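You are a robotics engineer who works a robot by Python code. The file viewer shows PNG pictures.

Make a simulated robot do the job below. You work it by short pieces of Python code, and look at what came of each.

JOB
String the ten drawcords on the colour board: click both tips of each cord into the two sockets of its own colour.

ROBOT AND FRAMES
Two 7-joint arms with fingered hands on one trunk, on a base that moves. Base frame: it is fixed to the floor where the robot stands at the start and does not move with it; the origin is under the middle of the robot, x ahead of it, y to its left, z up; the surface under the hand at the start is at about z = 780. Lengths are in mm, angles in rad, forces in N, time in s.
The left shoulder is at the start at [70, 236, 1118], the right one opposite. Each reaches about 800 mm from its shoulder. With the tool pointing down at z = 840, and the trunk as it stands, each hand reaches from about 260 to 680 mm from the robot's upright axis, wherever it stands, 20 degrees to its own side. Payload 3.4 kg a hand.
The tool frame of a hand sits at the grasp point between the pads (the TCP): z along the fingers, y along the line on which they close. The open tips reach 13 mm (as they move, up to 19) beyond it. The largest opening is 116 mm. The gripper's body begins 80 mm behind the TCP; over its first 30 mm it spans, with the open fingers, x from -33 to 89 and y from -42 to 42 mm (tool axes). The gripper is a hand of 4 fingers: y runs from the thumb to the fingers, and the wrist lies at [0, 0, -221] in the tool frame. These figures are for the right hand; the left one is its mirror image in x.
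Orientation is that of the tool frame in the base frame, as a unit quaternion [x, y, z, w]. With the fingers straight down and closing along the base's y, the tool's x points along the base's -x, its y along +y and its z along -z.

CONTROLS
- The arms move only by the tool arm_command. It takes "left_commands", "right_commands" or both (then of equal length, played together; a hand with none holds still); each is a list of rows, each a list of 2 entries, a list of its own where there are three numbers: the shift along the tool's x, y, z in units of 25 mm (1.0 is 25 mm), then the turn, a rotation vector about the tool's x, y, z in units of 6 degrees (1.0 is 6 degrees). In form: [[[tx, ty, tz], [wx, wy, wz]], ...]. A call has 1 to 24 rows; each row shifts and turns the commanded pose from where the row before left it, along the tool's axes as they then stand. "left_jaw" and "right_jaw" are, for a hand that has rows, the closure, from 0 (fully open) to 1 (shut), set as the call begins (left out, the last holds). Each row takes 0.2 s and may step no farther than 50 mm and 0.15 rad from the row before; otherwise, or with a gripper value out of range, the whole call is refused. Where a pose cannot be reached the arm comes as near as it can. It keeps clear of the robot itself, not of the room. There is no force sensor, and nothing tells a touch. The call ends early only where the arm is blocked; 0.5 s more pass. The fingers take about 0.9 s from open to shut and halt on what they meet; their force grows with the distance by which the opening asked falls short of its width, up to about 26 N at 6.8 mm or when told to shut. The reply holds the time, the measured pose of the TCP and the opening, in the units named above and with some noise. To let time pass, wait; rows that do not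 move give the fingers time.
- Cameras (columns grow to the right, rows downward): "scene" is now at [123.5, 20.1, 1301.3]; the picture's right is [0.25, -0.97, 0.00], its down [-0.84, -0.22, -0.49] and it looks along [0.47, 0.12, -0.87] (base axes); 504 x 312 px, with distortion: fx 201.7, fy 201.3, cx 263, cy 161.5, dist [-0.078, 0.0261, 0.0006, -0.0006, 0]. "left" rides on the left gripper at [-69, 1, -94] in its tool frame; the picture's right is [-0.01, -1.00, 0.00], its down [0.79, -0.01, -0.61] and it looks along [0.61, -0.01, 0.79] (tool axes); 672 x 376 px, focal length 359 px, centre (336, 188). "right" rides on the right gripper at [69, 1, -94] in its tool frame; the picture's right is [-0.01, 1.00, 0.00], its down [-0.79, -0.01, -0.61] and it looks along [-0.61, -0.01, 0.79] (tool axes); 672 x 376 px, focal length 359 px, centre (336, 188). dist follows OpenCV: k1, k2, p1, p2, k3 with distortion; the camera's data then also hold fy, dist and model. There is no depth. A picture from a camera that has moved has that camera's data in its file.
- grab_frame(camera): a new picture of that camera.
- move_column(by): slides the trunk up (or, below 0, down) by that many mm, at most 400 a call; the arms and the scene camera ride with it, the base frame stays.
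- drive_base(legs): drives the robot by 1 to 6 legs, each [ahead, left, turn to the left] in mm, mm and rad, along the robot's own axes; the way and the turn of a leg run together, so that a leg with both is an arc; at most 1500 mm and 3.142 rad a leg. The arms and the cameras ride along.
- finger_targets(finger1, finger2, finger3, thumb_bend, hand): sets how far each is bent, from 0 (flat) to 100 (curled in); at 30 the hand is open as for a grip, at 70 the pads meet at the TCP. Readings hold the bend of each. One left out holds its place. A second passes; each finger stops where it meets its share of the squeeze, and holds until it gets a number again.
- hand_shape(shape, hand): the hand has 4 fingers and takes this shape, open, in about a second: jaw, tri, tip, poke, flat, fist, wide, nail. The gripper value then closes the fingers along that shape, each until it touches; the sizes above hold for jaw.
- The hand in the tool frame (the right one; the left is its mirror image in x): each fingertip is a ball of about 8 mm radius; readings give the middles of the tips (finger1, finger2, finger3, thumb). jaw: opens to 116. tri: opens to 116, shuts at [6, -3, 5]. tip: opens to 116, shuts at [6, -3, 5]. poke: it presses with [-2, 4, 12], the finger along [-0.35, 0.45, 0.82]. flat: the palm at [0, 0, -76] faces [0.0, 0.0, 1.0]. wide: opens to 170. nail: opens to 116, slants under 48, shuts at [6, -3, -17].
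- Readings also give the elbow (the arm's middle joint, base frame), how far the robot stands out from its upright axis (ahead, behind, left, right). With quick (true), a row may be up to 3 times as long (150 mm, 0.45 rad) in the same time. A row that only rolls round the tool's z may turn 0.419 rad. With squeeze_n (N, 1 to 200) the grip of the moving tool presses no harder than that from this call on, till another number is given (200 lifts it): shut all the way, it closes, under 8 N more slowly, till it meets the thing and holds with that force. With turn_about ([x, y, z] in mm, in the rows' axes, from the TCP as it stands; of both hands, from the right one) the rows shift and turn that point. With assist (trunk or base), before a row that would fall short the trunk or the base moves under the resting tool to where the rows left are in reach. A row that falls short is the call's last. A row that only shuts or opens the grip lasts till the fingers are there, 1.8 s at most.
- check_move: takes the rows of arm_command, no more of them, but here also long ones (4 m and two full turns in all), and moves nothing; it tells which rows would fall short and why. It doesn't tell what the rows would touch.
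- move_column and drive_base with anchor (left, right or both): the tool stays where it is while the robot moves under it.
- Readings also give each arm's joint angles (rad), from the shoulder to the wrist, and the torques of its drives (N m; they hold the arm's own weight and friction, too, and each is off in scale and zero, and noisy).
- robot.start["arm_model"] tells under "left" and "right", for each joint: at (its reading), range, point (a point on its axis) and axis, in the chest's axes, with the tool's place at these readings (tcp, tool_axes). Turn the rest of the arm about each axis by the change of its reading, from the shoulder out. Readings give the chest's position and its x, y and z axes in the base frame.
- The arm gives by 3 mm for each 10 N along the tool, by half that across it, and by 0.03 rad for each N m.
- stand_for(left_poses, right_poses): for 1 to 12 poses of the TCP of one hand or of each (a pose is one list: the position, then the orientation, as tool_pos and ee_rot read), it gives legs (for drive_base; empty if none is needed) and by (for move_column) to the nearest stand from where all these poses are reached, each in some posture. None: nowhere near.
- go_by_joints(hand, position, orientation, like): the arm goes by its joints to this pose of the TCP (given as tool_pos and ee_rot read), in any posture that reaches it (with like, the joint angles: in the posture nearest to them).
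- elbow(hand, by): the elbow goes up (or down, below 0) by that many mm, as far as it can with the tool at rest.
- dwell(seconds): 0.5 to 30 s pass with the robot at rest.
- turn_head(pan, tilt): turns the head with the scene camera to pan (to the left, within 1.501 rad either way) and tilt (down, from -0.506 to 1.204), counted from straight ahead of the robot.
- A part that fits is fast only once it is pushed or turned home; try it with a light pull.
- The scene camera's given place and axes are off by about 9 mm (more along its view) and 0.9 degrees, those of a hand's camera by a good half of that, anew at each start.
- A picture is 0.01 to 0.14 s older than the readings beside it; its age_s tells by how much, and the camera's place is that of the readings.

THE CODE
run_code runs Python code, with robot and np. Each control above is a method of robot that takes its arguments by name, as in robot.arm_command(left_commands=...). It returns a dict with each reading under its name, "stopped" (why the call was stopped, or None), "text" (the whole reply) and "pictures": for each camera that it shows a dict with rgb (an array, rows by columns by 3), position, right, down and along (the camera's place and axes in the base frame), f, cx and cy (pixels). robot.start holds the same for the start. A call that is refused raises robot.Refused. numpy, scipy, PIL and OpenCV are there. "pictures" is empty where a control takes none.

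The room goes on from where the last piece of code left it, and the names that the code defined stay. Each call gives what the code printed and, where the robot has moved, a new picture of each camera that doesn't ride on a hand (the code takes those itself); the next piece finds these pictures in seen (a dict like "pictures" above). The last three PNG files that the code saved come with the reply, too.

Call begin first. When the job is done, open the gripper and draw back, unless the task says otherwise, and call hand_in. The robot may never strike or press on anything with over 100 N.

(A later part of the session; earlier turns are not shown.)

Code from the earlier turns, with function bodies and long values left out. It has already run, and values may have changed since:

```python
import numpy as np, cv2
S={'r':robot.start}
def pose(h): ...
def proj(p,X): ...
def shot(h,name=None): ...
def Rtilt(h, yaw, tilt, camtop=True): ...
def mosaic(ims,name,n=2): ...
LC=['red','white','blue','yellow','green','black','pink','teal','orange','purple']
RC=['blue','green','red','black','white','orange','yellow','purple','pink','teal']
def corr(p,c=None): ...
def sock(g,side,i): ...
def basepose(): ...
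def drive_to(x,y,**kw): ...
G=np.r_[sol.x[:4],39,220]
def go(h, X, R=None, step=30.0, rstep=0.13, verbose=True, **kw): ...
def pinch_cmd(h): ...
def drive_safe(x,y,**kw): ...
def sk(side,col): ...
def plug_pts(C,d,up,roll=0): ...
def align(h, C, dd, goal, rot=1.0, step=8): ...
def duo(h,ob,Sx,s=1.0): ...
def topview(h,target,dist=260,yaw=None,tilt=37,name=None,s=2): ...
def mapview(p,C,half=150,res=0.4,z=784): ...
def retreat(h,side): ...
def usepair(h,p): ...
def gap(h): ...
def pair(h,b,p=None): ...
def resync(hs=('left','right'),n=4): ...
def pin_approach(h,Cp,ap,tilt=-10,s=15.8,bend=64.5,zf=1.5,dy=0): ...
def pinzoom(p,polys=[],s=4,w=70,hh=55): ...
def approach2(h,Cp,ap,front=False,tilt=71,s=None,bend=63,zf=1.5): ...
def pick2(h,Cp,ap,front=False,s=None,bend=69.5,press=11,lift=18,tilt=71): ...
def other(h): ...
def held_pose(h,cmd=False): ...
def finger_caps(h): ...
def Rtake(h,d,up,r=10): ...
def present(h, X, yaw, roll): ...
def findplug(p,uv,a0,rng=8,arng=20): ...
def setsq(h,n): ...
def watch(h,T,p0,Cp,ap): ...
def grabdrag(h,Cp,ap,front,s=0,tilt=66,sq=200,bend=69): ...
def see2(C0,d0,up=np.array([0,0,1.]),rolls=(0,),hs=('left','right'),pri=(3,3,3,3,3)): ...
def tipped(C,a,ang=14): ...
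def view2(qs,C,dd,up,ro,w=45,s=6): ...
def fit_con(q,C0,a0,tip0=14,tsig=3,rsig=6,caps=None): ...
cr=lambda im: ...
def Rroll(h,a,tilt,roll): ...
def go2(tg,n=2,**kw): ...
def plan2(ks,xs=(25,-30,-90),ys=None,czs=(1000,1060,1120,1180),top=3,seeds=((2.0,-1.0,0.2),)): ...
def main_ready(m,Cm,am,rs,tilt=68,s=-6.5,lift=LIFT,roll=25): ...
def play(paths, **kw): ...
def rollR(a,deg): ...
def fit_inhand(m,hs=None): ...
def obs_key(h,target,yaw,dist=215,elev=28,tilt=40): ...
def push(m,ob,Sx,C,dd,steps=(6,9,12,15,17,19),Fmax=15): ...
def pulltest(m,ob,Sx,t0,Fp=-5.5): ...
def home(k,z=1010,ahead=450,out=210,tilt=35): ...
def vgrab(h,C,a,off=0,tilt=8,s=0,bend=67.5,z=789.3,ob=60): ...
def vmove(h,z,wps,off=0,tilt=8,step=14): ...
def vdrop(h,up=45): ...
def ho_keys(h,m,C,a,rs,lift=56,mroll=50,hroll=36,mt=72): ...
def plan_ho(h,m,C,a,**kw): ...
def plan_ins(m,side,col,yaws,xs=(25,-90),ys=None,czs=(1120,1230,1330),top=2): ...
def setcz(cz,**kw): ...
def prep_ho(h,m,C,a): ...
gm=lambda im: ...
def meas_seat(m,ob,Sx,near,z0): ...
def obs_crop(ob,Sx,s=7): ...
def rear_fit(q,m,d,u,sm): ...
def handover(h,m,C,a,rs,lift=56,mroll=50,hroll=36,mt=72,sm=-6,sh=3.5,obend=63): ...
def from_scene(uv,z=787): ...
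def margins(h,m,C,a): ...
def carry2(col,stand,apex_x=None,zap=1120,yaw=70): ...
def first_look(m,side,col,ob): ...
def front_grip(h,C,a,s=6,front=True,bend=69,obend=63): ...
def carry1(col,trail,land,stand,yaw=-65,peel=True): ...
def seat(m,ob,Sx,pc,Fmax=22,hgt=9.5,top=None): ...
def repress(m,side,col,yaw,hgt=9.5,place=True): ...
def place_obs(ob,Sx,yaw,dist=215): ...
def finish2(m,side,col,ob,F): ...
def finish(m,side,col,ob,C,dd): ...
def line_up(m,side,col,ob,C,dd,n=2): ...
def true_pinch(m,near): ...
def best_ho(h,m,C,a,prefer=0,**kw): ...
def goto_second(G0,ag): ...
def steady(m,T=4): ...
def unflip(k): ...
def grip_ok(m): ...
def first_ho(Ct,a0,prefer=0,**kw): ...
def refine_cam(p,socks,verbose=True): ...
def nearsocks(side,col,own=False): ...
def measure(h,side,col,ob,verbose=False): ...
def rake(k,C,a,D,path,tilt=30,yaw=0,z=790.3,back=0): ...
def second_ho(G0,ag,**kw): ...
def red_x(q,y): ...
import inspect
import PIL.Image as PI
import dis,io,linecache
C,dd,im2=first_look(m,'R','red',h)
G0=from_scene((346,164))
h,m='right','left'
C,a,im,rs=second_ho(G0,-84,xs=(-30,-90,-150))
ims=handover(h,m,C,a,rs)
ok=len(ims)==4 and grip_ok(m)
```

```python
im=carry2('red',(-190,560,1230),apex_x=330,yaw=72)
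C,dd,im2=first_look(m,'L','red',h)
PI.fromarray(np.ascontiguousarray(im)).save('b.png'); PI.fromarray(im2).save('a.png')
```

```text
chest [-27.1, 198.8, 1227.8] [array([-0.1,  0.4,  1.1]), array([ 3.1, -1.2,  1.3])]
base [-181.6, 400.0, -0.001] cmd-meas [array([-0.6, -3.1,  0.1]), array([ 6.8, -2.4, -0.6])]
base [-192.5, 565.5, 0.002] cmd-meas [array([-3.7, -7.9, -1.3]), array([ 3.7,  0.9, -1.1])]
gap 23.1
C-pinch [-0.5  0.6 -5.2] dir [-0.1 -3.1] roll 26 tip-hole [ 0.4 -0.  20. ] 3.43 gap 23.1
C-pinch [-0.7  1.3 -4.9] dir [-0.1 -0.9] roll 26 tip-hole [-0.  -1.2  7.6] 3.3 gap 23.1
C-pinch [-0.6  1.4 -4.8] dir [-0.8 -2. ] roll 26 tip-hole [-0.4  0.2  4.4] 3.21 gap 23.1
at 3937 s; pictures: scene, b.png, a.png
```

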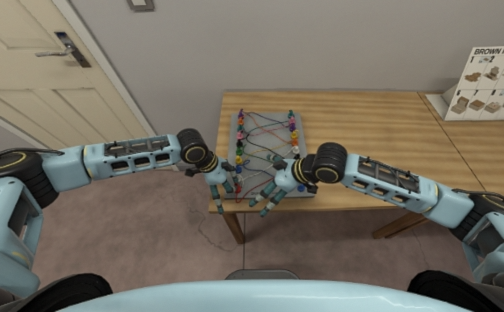

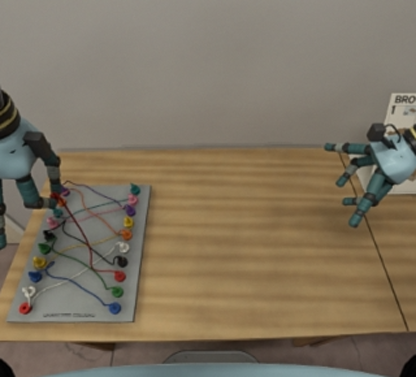

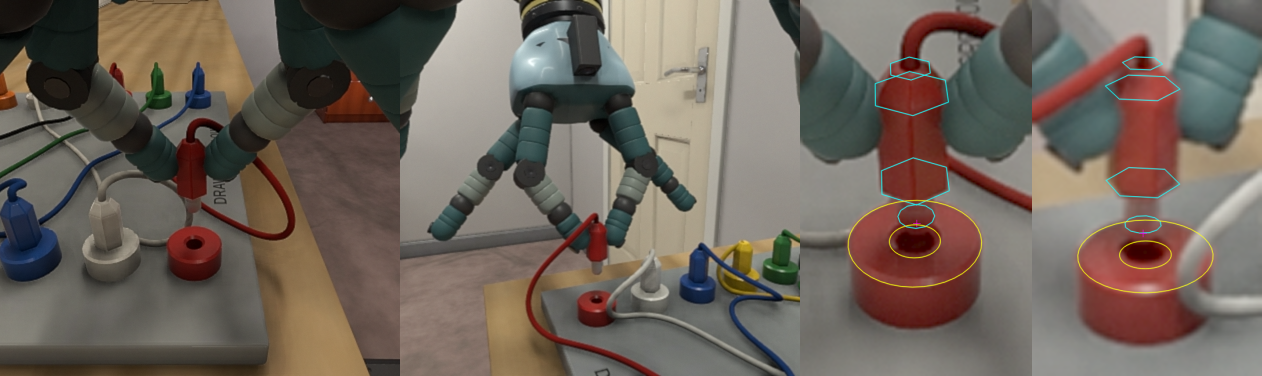

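```python
ims=finish(m,'L','red',h,C,dd)
mosaic(ims,'a.png',4)
```

```text
[(6, [-0.2, 1.3, 5.8]), (10, [-0.3, 1.6, 8.8]), (13, [-0.8, 1.9, 8.6])] gap 23.1
after push C-S [ 0.3 -0.4 10.8] dir [0.6 3.6] 3.09 pinch-S [-0.3 -0.9 15.7]
seat [(5, 5.3, 13.9), (9, 9.1, 13.9), (12, 15.7, 11.1), (15, 20.1, 10.8), (17, 24.2, 10.8)]
at 3950 s; pictures: scene, a.png
```

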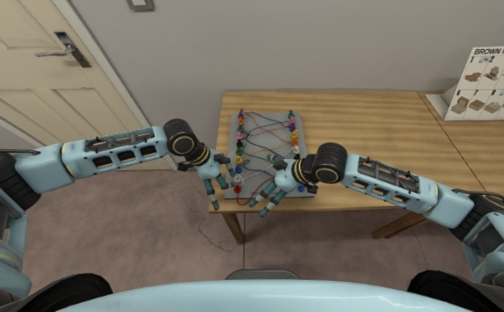

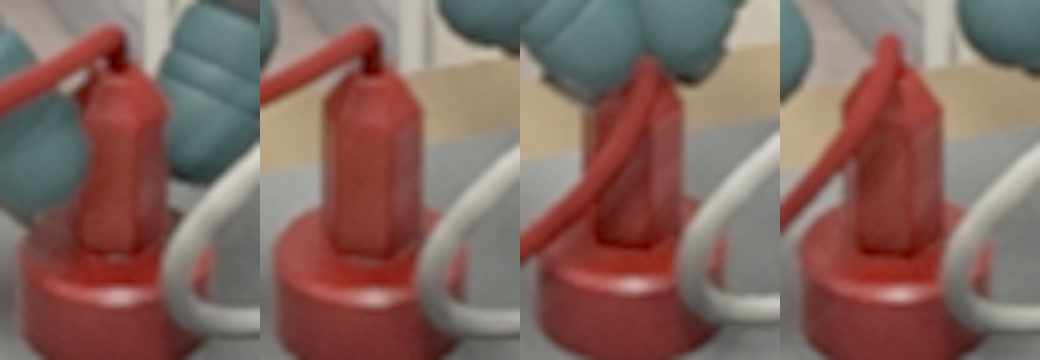

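```python
retreat(m,'L'); home('right'); home('left')
print(basepose(), S['r']['chest position'])
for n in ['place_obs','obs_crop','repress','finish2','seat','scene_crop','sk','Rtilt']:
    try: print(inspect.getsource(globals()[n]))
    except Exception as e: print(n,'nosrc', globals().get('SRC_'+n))
```

```text
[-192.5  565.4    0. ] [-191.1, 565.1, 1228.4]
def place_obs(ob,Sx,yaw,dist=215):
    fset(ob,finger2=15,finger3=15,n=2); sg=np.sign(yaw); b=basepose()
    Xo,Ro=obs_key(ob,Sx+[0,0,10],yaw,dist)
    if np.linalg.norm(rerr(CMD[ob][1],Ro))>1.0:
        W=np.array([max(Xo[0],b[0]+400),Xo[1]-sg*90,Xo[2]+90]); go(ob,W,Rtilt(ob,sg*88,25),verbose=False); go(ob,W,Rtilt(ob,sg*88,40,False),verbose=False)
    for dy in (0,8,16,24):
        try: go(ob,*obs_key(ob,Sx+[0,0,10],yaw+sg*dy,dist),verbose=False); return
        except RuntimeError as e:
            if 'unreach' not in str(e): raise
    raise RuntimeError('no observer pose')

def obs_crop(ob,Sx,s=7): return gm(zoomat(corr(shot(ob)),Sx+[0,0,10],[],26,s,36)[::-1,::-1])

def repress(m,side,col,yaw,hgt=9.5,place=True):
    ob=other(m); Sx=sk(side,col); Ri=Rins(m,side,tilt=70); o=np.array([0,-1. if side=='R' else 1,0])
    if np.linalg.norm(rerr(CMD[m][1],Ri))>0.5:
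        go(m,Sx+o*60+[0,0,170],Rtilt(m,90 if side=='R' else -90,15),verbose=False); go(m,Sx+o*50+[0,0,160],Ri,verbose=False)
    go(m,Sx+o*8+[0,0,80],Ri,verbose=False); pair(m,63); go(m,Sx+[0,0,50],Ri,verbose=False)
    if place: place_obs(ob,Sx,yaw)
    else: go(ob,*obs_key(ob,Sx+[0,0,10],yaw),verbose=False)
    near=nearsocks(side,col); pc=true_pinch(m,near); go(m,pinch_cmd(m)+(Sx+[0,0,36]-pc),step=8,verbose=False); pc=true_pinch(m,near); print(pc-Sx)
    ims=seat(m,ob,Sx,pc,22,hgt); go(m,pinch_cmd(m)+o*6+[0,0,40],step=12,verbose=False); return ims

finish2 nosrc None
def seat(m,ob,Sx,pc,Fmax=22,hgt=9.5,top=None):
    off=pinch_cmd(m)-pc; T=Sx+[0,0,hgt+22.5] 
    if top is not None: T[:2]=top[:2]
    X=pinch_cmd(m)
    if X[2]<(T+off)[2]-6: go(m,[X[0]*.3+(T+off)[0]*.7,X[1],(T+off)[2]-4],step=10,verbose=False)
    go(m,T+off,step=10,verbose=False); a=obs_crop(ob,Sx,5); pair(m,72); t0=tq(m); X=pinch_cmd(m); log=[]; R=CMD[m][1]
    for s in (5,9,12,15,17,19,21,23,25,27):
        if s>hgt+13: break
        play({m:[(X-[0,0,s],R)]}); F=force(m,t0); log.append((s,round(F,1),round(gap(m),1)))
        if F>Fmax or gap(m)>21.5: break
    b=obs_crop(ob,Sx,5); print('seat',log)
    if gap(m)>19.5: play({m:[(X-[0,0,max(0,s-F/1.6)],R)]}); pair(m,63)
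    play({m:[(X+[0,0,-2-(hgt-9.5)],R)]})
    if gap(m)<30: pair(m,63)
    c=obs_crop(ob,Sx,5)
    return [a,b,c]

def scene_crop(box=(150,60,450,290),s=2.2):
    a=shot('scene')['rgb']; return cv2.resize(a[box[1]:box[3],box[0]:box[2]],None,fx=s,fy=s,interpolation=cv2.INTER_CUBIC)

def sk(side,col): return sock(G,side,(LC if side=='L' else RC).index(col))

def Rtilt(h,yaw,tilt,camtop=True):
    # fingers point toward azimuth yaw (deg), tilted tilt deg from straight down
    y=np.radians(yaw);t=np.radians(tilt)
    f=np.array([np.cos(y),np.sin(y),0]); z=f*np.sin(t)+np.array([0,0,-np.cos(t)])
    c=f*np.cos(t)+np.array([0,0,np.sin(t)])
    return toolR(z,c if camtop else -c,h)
at 3966 s; pictures: scene
```

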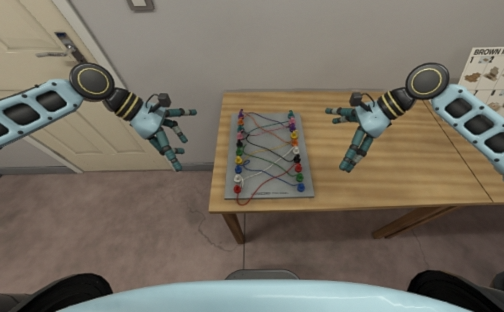

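```python
print(G,[sk('R',c) for c in RC],[sk('L',c) for c in LC])
```

```text
[405.6 541.9 805.3   0.   39.  220. ] [array([232.2, 428.6, 805.3]), array([271.2, 429.3, 805.3]), array([310.2, 430.1, 805.3]), array([349.1, 430.8, 805.3]), array([388.1, 431.5, 805.3]), array([427.1, 432.3, 805.3]), array([466.1, 433. , 805.3]), array([505.1, 433.7, 805.3]), array([544.1, 434.5, 805.3]), array([583.1, 435.2, 805.3])] [array([228. , 648.6, 805.3]), array([267. , 649.3, 805.3]), array([306. , 650. , 805.3]), array([345. , 650.8, 805.3]), array([384. , 651.5, 805.3]), array([423. , 652.2, 805.3]), array([462. , 653. , 805.3]), array([501. , 653.7, 805.3]), array([540. , 654.4, 805.3]), array([579. , 655.2, 805.3])]
at 3966 s; pictures: none, as the robot has not moved
```

```python
drive_to(-110,500); resync()
def row_views(ob,side,idxs,yaw):
    out=[]
    for i in idxs:
        Sx=sock(G,side,i)
        try: place_obs(ob,Sx,yaw,190)
        except RuntimeError as e: print(i,e); continue
        out.append((i,corr(shot(ob)))); print(i,pinch_cmd(ob))
    return out
print(obs_key('right',sock(G,'R',1)+[0,0,10],88,190)[0])
VR=row_views('right','R',(1,4,7,8),88)
PI.fromarray(np.vstack([np.hstack([gm(q['rgb'])[::-1,::-1] for i,q in VR[j:j+2]]) for j in range(0,len(VR)-1,2)])).save('a.png')
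```

```text
base [-113.3, 500.2, -0.002] cmd-meas [array([-1.7, -2.4, -0.8]), array([-4.3, -3.5, -0.1])]
[273.8 371.9 897.7]
1 [273.8 371.9 897.7]
4 [390.7 374.2 897.7]
CHECK: right hand would fall short: row 4 (row 4: joint 7 at its end (1 is at the shoulder); short by 16.0 mm and 0.0 rad; another posture of the arm reaches the last pose; with assist the robot looks for a place from which the rows are in reach)
CHECK: right hand would fall short: row 4, 5 (row 4: joint 7 at its end (1 is at the shoulder); short by 25.0 mm and 0.035 rad; the last pose is in reach with the trunk moved by -100.0 mm; with assist the robot looks for a place from which the rows are in reach)
CHECK: right hand would fall short: row 3, 4, 5 (row 3: joint 7 at its end (1 is at the shoulder); short by 21.0 mm and 0.052 rad; no clear posture reaches the last pose from here; it does with the base 100.0 mm ahead and 0.0 to the left; it does with the tool turned by [0.105, -0.384, -0.332] rad about the base axes; with assist the robot looks for a place from which the rows are in reach)
CHECK: right hand would fall short: row 2, 3, 4, 5 (row 2: joint 7 at its end (1 is at the shoulder); short by 6.0 mm and 0.017 rad; no clear posture reaches the last pose from here; it does with the base 100.0 mm ahead and 0.0 to the left and the trunk moved by -150.0; with assist the robot looks for a place from which the rows are in reach)
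7 no observer pose
CHECK: right hand would fall short: row 4, 5, 6 (row 4: joint 7 at its end (1 is at the shoulder); short by 3.0 mm and 0.0 rad; no clear posture reaches the last pose from here; it does with the base 100.0 mm ahead and 0.0 to the left; it does with the tool turned by [-0.017, -0.401, -0.332] rad about the base axes; with assist the robot looks for a place from which the rows are in reach)
CHECK: right hand would fall short: row 4, 5, 6 (row 4: joint 7 at its end (1 is at the shoulder); short by 27.0 mm and 0.017 rad; no clear posture reaches the last pose from here; it does with the base 100.0 mm ahead and 0.0 to the left and the trunk moved by -150.0; it does with the tool turned by [0.035, -0.401, -0.332] rad about the base axes; with assist the robot looks for a place from which the rows are in reach)
CHECK: right hand would fall short: row 3, 4, 5, 6 (row 3: joint 7 at its end (1 is at the shoulder); short by 21.0 mm and 0.035 rad; no clear posture reaches the last pose from here; it does with the base 200.0 mm ahead and 0.0 to the left; with assist the robot looks for a place from which the rows are in reach)
CHECK: right hand would fall short: row 3, 4, 5, 6 (row 3: joint 7 at its end (1 is at the shoulder); short by 30.0 mm and 0.07 rad; no clear posture reaches the last pose from here; it does with the base 200.0 mm ahead and 0.0 to the left; with assist the robot looks for a place from which the rows are in reach)
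8 no observer pose
at 3982 s; pictures: scene, a.png
```

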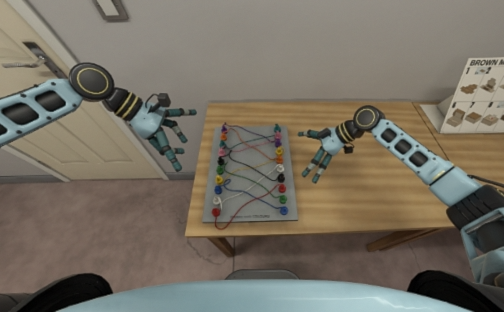

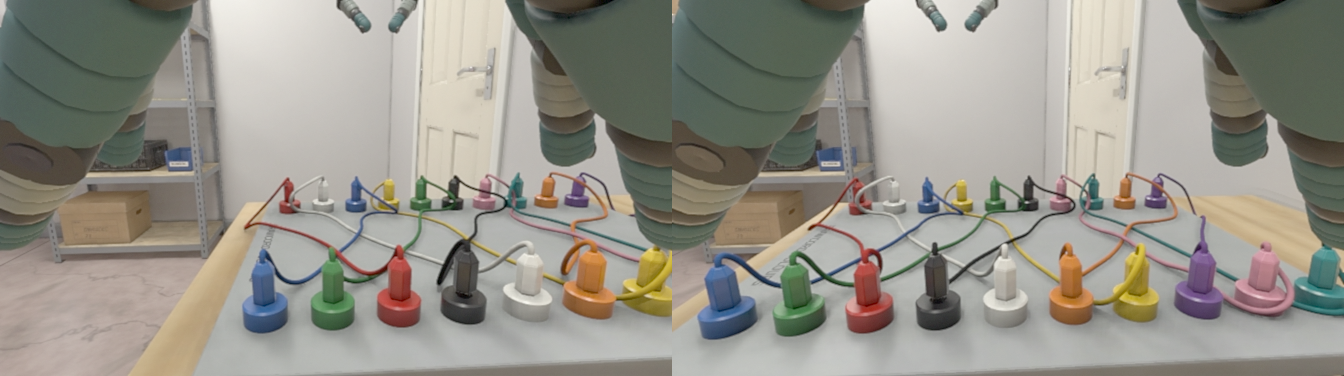

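```python
def vstrip(q,side,x0=205,x1=610,z0=785,z1=850,res=0.3):
    a=sock(G,side,0); b=sock(G,side,9)
    xs=np.arange(x0,x1,res); zs=np.arange(z1,z0,-res)
    XX,ZZ=np.meshgrid(xs,zs); YY=a[1]+(XX-a[0])*(b[1]-a[1])/(b[0]-a[0])
    uv=proj(q,np.stack([XX,YY,ZZ],-1).reshape(-1,3)).reshape(XX.shape+(2,)).astype(np.float32)
    return cv2.remap(gm(q['rgb']),uv[...,0],uv[...,1],cv2.INTER_CUBIC)
def avgshot(ob,n=5):
    ps=[shot(ob) for i in range(n)]; q=corr(ps[-1]); q=dict(q); q['rgb']=np.mean([p['rgb'].astype(float) for p in ps],0).astype(np.uint8); return q
q4=avgshot('right')
st=[vstrip(VR[0][1],'R'),vstrip(q4,'R')]
# turn toward the far end
try:
    go('right',*obs_key('right',sock(G,'R',6)+[0,0,10],88,190),verbose=False); q6=avgshot('right'); st.append(vstrip(q6,'R'))
except RuntimeError as e: print(e)
PI.fromarray(np.vstack(st)).save('a.png')
```

```text
at 3983 s; pictures: scene, a.png
```

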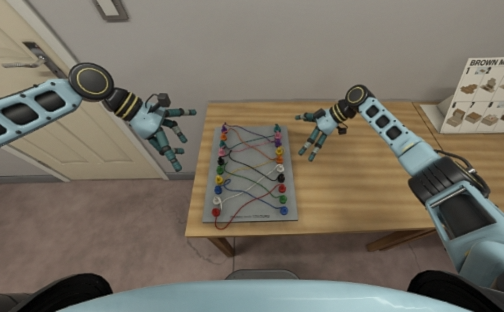

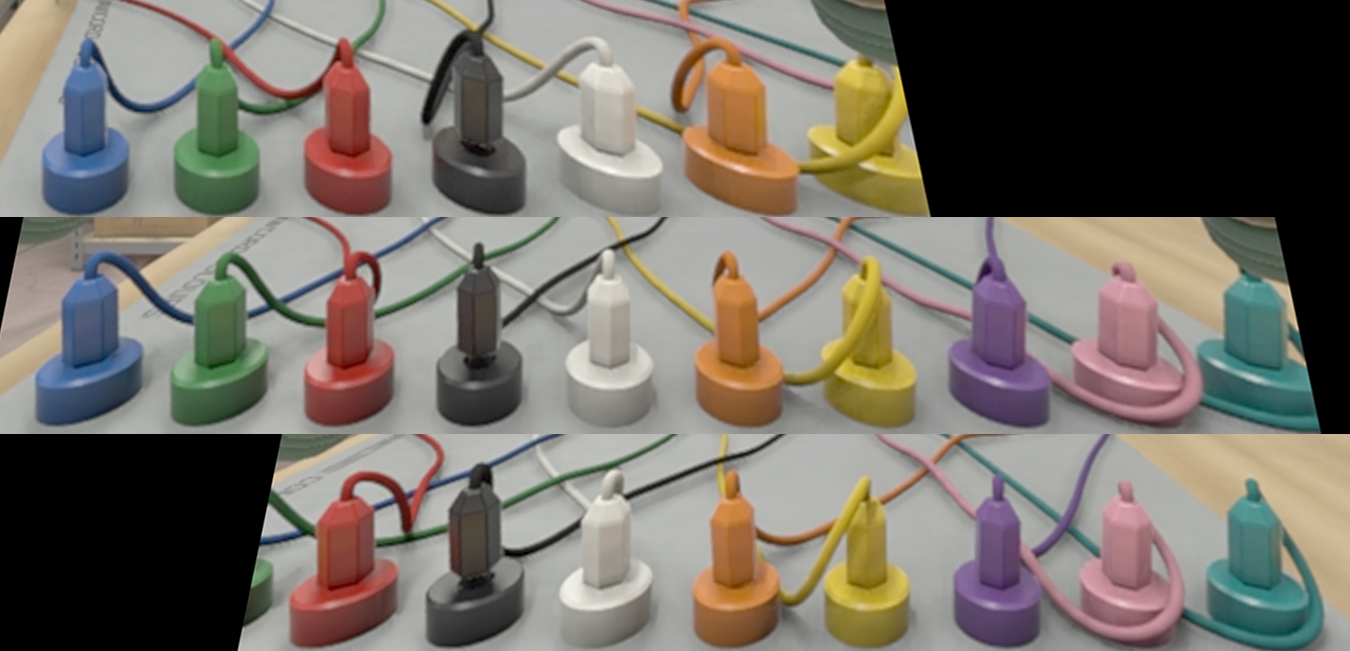

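```python
X=pinch_cmd('right'); go('right',[X[0]-60,X[1]-60,X[2]+80],verbose=False); go('right',pinch_cmd('right'),Rtilt('right',88,25),verbose=False); home('right')
drive_to(-100,600); resync(); setcz(1170); resync()
st=[]; VL=[]
for i in (1,4,6,7):
    try: place_obs('left',sock(G,'L',i),-88,190)
    except RuntimeError as e: print(i,e); continue
    q=avgshot('left'); VL.append(q); st.append(vstrip(q,'L'))
PI.fromarray(np.vstack(st)).save('a.png')
```

```text
base [-103.1, 603.6, 0.007] cmd-meas [array([-3.4,  2.8,  1.1]), array([-0.1,  3.1,  0.5])]
chest [-97.7, 601.1, 1172.1] [array([ 0.5,  2.2, -0.6]), array([-1.1,  2.8, -2.3])]
at 4012 s; pictures: scene, a.png
```

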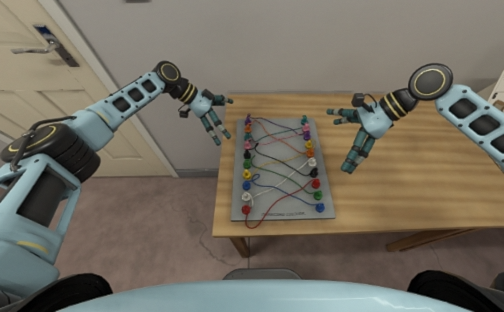

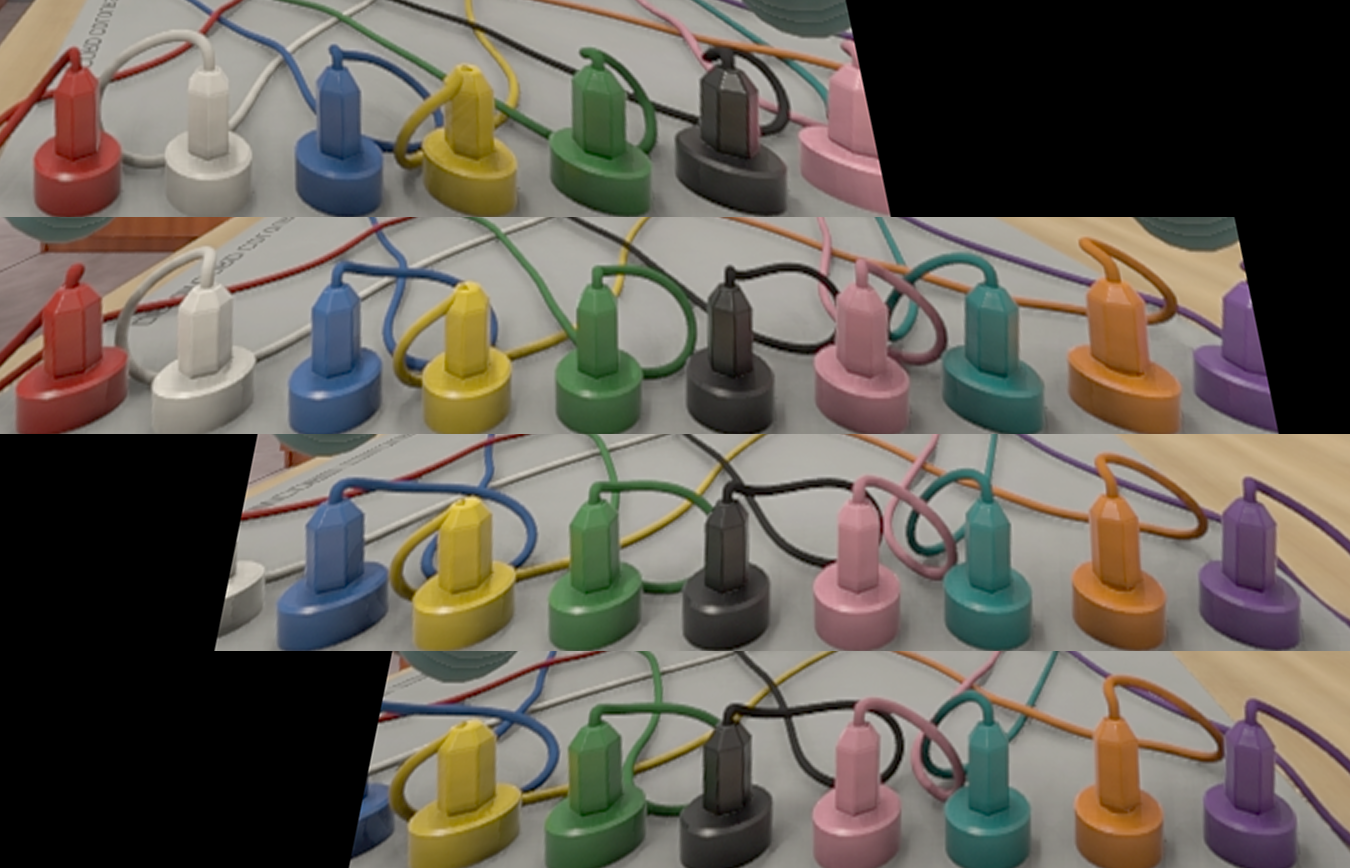

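```python
print(S['r']['left_fingertips'])
st=[]
for i in (7.5,5,2.5,1):
    T=sock(G,'L',0)+(sock(G,'L',9)-sock(G,'L',0))*i/9
    try: go('left',*obs_key('left',T+[0,0,10],-88,175,16),verbose=False)
    except RuntimeError as e: print(i,e); continue
    P,Rm_=pose('left'); print(i,(P+np.array(S['r']['left_fingertips'])@Rm_.T).round(0).tolist())
    q=avgshot('left',8); x=T[0]; st.append(vstrip(q,'L',x-100,x+100,795,840,0.15))
PI.fromarray(np.vstack([s[:,:1333] for s in st])).save('a.png')
```

```text
[[-19.4, 91.1, -9.4], [18.9, 80.2, -1.9], [19.3, -80.4, -2.4], [-19.3, -91.1, -9.5]]
CHECK: left hand would fall short: row 2 (row 2: joint 7 at its end (1 is at the shoulder); short by 7.0 mm and 0.0 rad; another posture of the arm reaches the last pose; with assist the robot looks for a place from which the rows are in reach)
7.5 unreachable
5 [[331.0, 721.0, 832.0], [343.0, 687.0, 851.0], [504.0, 694.0, 852.0], [513.0, 729.0, 833.0]]
2.5 [[235.0, 719.0, 831.0], [247.0, 685.0, 850.0], [408.0, 692.0, 851.0], [417.0, 726.0, 832.0]]
1 [[178.0, 718.0, 831.0], [191.0, 684.0, 850.0], [351.0, 691.0, 850.0], [360.0, 725.0, 831.0]]
at 4016 s; pictures: scene, a.png
```

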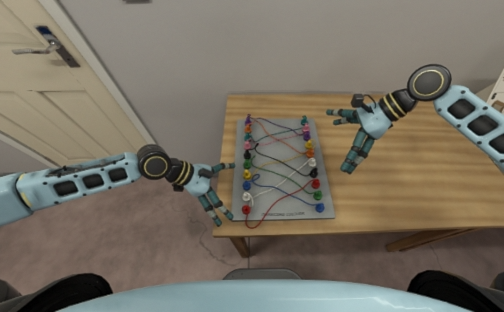

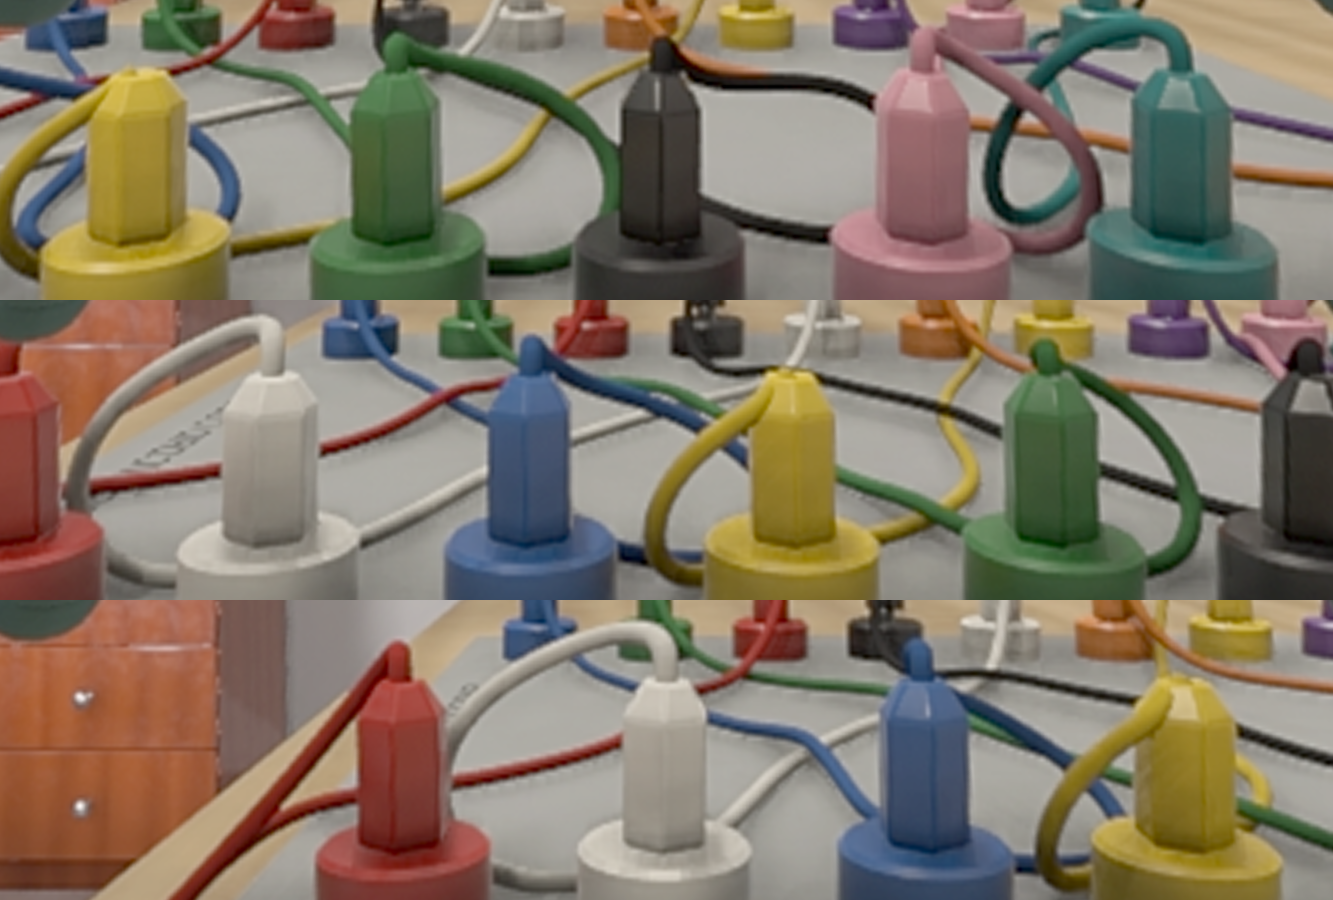

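```python
st=[]
go('left',pinch_cmd('left')+[60,25,30],verbose=False)
for i,yw in ((6.5,-88),(8,-76),(8,-68)):
    T=sock(G,'L',0)+(sock(G,'L',9)-sock(G,'L',0))*i/9
    try: go('left',*obs_key('left',T+[0,0,10],yw,190,18),verbose=False)
    except RuntimeError as e: print(i,e); continue
    P,Rm_=pose('left'); print(i,(P+np.array(S['r']['left_fingertips'])@Rm_.T).round(0).tolist())
    q=avgshot('left',8); x=510; st.append(vstrip(q,'L',x-100,x+100,795,840,0.15))
PI.fromarray(np.vstack([s[:,:1333] for s in st])).save('a.png')
```

```text
6.5 [[391.0, 739.0, 842.0], [403.0, 705.0, 861.0], [564.0, 711.0, 861.0], [573.0, 746.0, 842.0]]
8 [[434.0, 720.0, 844.0], [453.0, 689.0, 862.0], [609.0, 728.0, 863.0], [611.0, 763.0, 844.0]]
8 [[428.0, 703.0, 844.0], [451.0, 676.0, 862.0], [599.0, 737.0, 863.0], [596.0, 773.0, 844.0]]
at 4022 s; pictures: scene, a.png
```

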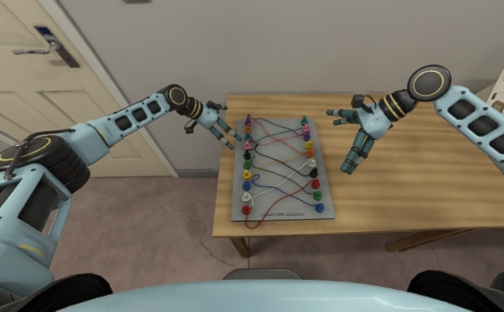

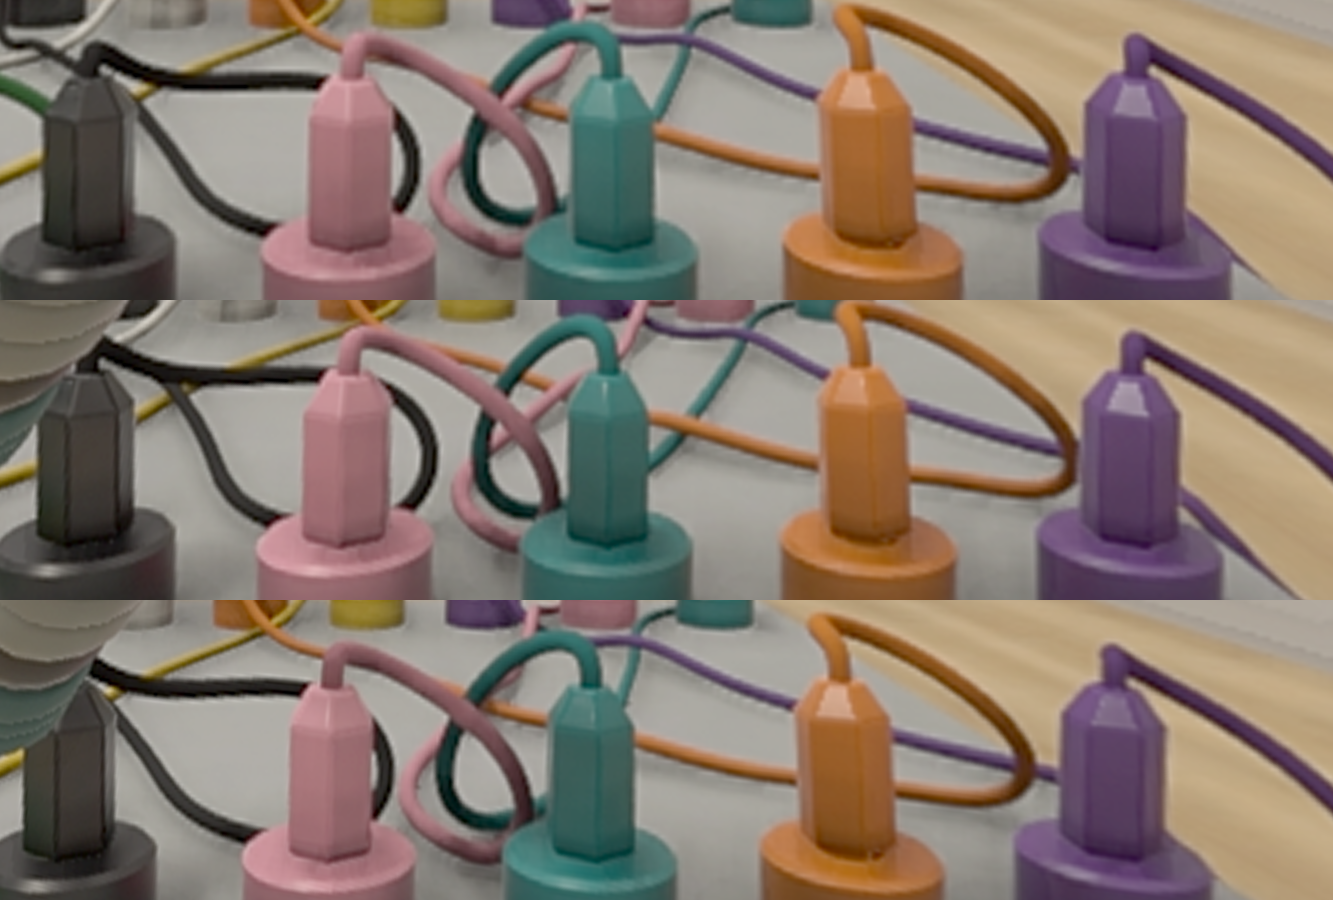

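```python
X=pinch_cmd('left'); go('left',[X[0]-50,X[1]+40,X[2]+60],verbose=False); go('left',[X[0]-90,X[1]+70,X[2]+120],Rtilt('left',-85,40,False),verbose=False)
go('left',pinch_cmd('left'),Rtilt('left',-88,25),verbose=False); home('left')
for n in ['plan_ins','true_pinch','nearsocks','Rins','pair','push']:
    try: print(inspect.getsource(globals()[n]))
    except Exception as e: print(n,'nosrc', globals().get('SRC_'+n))
print(plan_ins('left','L','orange',(50,60,72,85),xs=(-90,-130)))
print(plan_ins('right','R','black',(-60,-72,-85),xs=(-90,-130,-170)))
```

```text
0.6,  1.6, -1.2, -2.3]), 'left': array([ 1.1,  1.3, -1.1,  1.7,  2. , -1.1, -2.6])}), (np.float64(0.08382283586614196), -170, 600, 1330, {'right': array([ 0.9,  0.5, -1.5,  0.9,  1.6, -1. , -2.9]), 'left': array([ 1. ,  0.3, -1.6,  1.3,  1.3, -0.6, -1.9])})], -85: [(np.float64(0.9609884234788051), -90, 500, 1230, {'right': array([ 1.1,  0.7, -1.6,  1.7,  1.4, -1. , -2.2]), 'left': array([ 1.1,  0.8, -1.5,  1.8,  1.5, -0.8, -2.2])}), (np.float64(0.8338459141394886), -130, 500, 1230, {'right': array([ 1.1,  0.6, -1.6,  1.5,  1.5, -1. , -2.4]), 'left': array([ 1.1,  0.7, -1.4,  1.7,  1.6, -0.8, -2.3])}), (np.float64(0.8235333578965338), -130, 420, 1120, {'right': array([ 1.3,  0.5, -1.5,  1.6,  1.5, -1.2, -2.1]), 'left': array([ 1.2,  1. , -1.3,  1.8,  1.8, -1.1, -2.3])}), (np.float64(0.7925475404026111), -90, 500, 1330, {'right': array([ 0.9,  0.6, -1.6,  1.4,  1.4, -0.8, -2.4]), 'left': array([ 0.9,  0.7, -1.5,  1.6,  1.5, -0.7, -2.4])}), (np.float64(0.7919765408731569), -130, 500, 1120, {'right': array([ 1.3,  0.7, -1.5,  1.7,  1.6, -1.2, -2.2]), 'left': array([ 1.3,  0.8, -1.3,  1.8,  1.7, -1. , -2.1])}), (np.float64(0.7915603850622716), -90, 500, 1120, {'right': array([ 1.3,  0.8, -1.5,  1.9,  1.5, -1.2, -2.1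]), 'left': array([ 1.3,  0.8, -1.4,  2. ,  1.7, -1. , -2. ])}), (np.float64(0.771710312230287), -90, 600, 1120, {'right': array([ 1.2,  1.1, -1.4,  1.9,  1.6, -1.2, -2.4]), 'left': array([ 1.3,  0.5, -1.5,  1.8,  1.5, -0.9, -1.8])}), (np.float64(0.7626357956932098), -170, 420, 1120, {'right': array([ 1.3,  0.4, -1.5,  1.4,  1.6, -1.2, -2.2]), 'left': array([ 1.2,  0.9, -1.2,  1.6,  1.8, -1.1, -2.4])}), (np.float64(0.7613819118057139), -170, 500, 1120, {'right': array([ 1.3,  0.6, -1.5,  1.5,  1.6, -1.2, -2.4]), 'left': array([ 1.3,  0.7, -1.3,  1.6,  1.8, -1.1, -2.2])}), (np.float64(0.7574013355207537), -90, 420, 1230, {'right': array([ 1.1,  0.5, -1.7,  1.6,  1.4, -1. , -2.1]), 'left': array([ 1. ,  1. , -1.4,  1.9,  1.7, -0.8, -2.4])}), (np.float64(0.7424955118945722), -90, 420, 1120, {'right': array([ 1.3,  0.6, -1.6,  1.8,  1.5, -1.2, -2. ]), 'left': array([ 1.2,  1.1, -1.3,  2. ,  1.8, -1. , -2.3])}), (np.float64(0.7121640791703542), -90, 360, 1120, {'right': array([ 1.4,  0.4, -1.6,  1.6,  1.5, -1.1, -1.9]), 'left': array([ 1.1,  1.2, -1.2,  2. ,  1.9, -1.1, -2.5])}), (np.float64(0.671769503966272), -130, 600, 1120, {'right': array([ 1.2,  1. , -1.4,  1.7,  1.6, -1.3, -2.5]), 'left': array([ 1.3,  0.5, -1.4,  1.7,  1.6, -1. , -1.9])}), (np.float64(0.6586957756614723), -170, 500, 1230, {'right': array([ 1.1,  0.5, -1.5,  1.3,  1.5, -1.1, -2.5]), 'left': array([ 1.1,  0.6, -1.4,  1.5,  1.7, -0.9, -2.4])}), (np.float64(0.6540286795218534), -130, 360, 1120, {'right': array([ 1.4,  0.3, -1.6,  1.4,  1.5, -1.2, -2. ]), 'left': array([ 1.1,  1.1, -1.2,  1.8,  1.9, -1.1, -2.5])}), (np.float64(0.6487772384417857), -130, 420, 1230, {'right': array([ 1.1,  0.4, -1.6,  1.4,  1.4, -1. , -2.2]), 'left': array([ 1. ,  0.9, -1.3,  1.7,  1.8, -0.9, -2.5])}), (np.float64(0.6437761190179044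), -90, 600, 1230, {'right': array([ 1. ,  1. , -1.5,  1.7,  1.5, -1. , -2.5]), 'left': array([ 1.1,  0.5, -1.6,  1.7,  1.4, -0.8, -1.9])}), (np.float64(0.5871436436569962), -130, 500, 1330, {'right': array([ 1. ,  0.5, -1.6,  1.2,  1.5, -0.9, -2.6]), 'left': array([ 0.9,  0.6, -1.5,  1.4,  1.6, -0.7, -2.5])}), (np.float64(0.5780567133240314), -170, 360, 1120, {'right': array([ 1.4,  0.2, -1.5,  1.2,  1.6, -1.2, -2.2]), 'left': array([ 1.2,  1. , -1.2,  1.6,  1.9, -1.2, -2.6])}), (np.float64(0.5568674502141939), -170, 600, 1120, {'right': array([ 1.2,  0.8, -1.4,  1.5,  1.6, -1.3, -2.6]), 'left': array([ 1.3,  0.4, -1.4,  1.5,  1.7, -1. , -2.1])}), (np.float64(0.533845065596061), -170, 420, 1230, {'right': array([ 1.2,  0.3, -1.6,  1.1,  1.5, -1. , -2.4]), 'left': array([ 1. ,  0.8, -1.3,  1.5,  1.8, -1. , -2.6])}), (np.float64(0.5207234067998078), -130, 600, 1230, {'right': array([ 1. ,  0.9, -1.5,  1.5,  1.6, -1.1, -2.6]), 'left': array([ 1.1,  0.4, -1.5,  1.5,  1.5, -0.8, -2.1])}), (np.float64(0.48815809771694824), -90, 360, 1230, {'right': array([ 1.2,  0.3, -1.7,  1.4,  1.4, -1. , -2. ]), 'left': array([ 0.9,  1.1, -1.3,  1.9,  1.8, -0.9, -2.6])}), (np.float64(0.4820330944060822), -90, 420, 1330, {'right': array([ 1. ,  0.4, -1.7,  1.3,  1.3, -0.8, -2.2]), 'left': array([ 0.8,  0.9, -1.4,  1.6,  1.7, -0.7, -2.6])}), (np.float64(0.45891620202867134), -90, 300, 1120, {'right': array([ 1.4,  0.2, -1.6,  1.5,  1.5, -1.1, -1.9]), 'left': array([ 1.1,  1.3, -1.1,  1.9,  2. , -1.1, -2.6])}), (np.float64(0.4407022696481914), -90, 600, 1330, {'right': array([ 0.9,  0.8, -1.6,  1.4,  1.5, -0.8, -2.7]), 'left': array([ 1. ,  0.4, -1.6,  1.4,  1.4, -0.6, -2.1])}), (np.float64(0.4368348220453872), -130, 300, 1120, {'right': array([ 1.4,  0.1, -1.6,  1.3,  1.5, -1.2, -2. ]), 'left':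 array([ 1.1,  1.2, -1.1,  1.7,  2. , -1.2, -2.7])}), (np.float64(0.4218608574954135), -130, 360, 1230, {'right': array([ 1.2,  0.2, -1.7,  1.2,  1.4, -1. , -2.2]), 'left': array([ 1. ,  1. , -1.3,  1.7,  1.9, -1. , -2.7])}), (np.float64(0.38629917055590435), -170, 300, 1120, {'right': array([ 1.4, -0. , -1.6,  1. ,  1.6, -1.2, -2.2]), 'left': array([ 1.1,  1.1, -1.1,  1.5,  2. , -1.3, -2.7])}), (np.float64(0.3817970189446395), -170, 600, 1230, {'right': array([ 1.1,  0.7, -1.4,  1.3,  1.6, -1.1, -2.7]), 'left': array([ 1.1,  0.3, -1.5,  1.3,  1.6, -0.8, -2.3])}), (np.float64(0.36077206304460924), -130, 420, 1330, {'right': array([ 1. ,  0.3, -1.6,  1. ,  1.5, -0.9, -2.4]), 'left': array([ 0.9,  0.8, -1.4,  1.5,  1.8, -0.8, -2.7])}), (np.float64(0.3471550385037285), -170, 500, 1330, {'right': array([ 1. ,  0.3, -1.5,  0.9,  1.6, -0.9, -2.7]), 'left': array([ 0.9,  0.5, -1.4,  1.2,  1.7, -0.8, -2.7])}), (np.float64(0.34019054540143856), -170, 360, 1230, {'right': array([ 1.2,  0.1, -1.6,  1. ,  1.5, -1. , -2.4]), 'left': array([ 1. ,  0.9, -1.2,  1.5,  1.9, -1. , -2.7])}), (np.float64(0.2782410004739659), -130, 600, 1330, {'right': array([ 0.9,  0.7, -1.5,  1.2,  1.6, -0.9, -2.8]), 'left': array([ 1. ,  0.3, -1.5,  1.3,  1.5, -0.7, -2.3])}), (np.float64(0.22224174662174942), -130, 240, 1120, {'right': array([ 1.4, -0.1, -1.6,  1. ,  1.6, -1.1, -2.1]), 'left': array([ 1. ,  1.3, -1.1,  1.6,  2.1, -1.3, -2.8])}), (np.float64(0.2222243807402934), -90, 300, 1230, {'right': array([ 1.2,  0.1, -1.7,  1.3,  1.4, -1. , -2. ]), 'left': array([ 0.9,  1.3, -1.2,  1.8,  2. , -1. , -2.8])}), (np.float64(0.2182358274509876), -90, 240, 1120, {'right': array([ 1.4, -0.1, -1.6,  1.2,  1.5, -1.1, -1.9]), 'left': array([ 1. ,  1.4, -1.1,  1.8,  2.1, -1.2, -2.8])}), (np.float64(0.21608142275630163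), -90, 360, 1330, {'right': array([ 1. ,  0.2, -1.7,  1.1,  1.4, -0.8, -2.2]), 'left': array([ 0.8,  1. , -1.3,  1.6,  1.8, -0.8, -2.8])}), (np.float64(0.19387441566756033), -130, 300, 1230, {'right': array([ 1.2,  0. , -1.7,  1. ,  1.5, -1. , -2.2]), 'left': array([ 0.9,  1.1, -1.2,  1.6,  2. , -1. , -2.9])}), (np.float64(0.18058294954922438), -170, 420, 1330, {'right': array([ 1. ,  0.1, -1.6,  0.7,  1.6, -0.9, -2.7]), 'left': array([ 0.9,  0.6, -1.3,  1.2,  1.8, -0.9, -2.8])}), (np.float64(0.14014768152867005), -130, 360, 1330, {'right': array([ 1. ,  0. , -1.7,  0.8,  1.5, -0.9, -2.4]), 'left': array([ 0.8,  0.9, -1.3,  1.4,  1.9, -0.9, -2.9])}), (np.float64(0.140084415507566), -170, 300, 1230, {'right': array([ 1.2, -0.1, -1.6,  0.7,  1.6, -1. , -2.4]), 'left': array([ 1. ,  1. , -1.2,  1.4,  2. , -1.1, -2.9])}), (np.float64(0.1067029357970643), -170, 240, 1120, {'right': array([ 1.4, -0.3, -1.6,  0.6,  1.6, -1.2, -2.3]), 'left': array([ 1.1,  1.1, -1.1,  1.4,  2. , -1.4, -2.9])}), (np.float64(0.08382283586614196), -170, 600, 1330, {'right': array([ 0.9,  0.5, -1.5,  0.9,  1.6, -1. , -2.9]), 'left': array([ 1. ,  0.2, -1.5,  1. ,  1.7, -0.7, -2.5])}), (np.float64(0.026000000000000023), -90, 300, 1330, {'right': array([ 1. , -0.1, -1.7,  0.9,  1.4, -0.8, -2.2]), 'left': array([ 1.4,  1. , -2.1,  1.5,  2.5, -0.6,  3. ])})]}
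at 4031 s; pictures: scene
```

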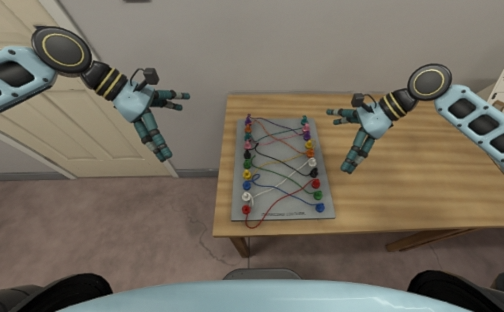

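```python
import contextlib
with contextlib.redirect_stdout(io.StringIO()):
    r1=plan_ins('left','L','orange',(60,72),xs=(-90,))
    r2=plan_ins('right','R','black',(-72,),xs=(-90,-130))
for r in (r1,r2):
    for y,l in r.items(): print(y,[(round(float(e[0]),2),)+tuple(e[1:4]) for e in l[:5]])
```

```text
60 [(0.13, -90, 500, 1120)]
72 [(0.13, -90, 500, 1120)]
-72 [(0.83, -130, 500, 1230), (0.81, -130, 420, 1230), (0.79, -90, 500, 1330), (0.75, -90, 420, 1330), (0.74, -90, 600, 1120)]
at 4031 s; pictures: none, as the robot has not moved
```

```python
with contextlib.redirect_stdout(io.StringIO()):
    r1=plan_ins('left','L','orange',(45,60,72),xs=(20,-30,-85))
for y,l in r1.items(): print(y,[(round(float(e[0]),2),)+tuple(e[1:4]) for e in l[:8]])
```

```text
45 [(0.41, 20, 420, 1120), (0.25, -30, 420, 1120), (0.22, 20, 420, 1230), (0.19, 20, 360, 1120), (0.18, -85, 500, 1120), (0.1, -85, 600, 1120), (0.04, -30, 360, 1120)]
60 [(0.41, 20, 420, 1120), (0.25, -30, 420, 1120), (0.22, 20, 420, 1230), (0.19, 20, 360, 1120), (0.18, -85, 500, 1120), (0.1, -85, 600, 1120), (0.04, -30, 360, 1120)]
72 [(0.41, 20, 420, 1120), (0.25, -30, 420, 1120), (0.22, 20, 420, 1230), (0.19, 20, 360, 1120), (0.18, -85, 500, 1120), (0.1, -85, 600, 1120), (0.04, -30, 360, 1120)]
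(m, side, col, yaws, xs=(25, -90), ys=None, czs=(1120, 1230, 1330), top=2)
at 4031 s; pictures: none, as the robot has not moved
```

```python
drive_safe(20,417); setcz(1120); resync()
ims=repress('left','L','orange',72)
mosaic(ims,'a.png',3)
```

```text
base [-86.2, 415.8, 0.002] cmd-meas [array([ 6.2, -2.8,  0. ]), array([ 5.2, -3.2,  3.3])]
base [24.5, 418.2, -0.003] cmd-meas [array([ 8.5, -3.6, -0.1]), array([ 6.5, -1.3,  2.6])]
chest [23.4, 417.3, 1117.8] [array([ 8.2, -3.9, -0.4]), array([ 7. , -5.2,  2.1])]
[ 0.1 -0.8 35. ]
seat [(5, 5.5, 14.6), (9, 10.8, 13.2), (12, 15.4, 11.4), (15, 19.6, 12.7), (17, 21.6, 12.7), (19, 25.2, 12.5)]
at 4068 s; pictures: scene, a.png
```

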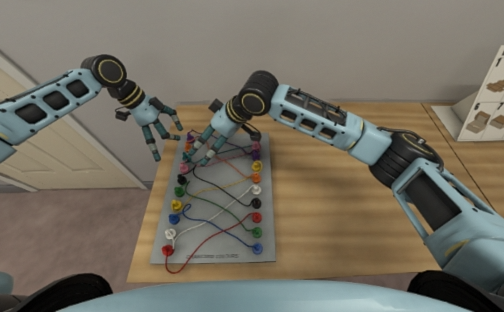

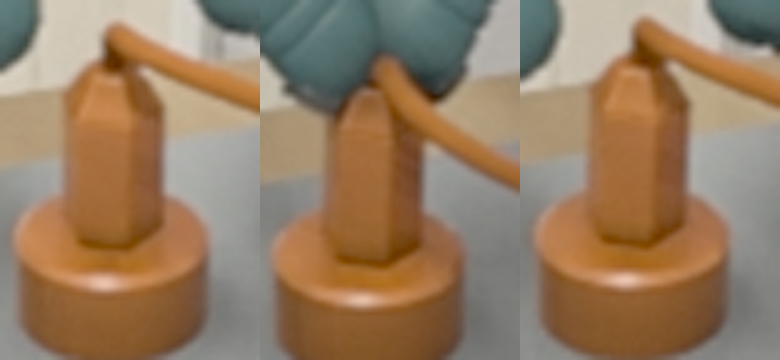

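```python
retreat('left','L'); i_or=obs_crop('right',sk('L','orange'),5)
home('right'); home('left')
drive_safe(-130,420); setcz(1230); resync()
ims=repress('right','R','black',-72)
mosaic([i_or]+ims,'a.png',4)
```

```text
base [-133.5, 415.5, 0.003] cmd-meas [array([-5.5, -0.8,  1.2]), array([-3.7, -0.8,  1.1])]
chest [-128.8, 418.2, 1231.0] [array([-4.3, -0.9,  1.4]), array([-3.6,  0. ,  2.6])]
[-0.6 -0.2 36.4]
seat [(5, 3.4, 17.3), (9, 7.9, 17.3), (12, 11.0, 18.0), (15, 17.8, 17.4), (17, 21.8, 16.9), (19, 25.0, 17.5)]
at 4125 s; pictures: scene, a.png
```

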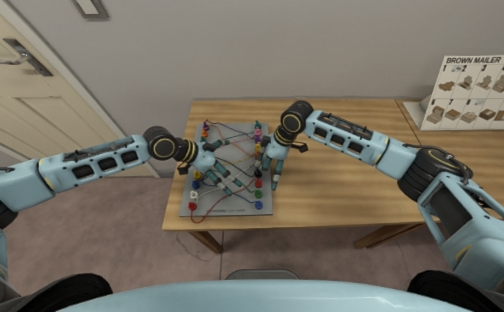

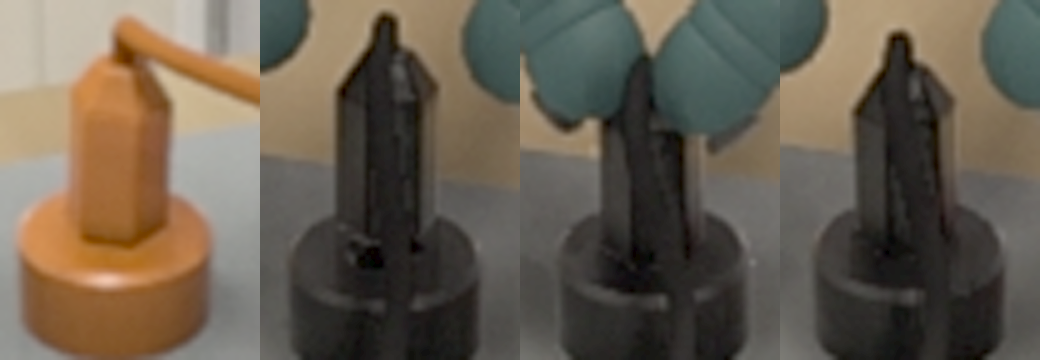

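```python
retreat('right','R'); home('left'); home('right')
drive_safe(-20,410); setcz(1150); resync()
def low_views(ob,side,plan,sg):
    st=[]; first=True
    for i,yw in plan:
        T=sock(G,side,0)+(sock(G,side,9)-sock(G,side,0))*i/9
        try:
            if first: place_obs(ob,T,sg*yw,200); first=False
            go(ob,*obs_key(ob,T+[0,0,10],sg*yw,185,17),verbose=False)
        except RuntimeError as e: print(i,e); continue
        q=avgshot(ob,8); x=T[0]; st.append(vstrip(q,side,x-100,x+100,795,840,0.15)[:,:1333])
    return st
stR=low_views('right','R',((1.2,88),(3.5,88),(5.5,88),(7.6,80)),1)
PI.fromarray(np.vstack(stR)).save('a.png')
```

```text
base [-20.3, 408.7, -0.004] cmd-meas [array([-1.1, -2.3, -1.1]), array([-2.9, -4.1, -2.3])]
chest [-15.8, 412.5, 1147.1] [array([-1.6, -2.3, -0.1]), array([-3. , -3. , -2.5])]
at 4160 s; pictures: scene, a.png
```

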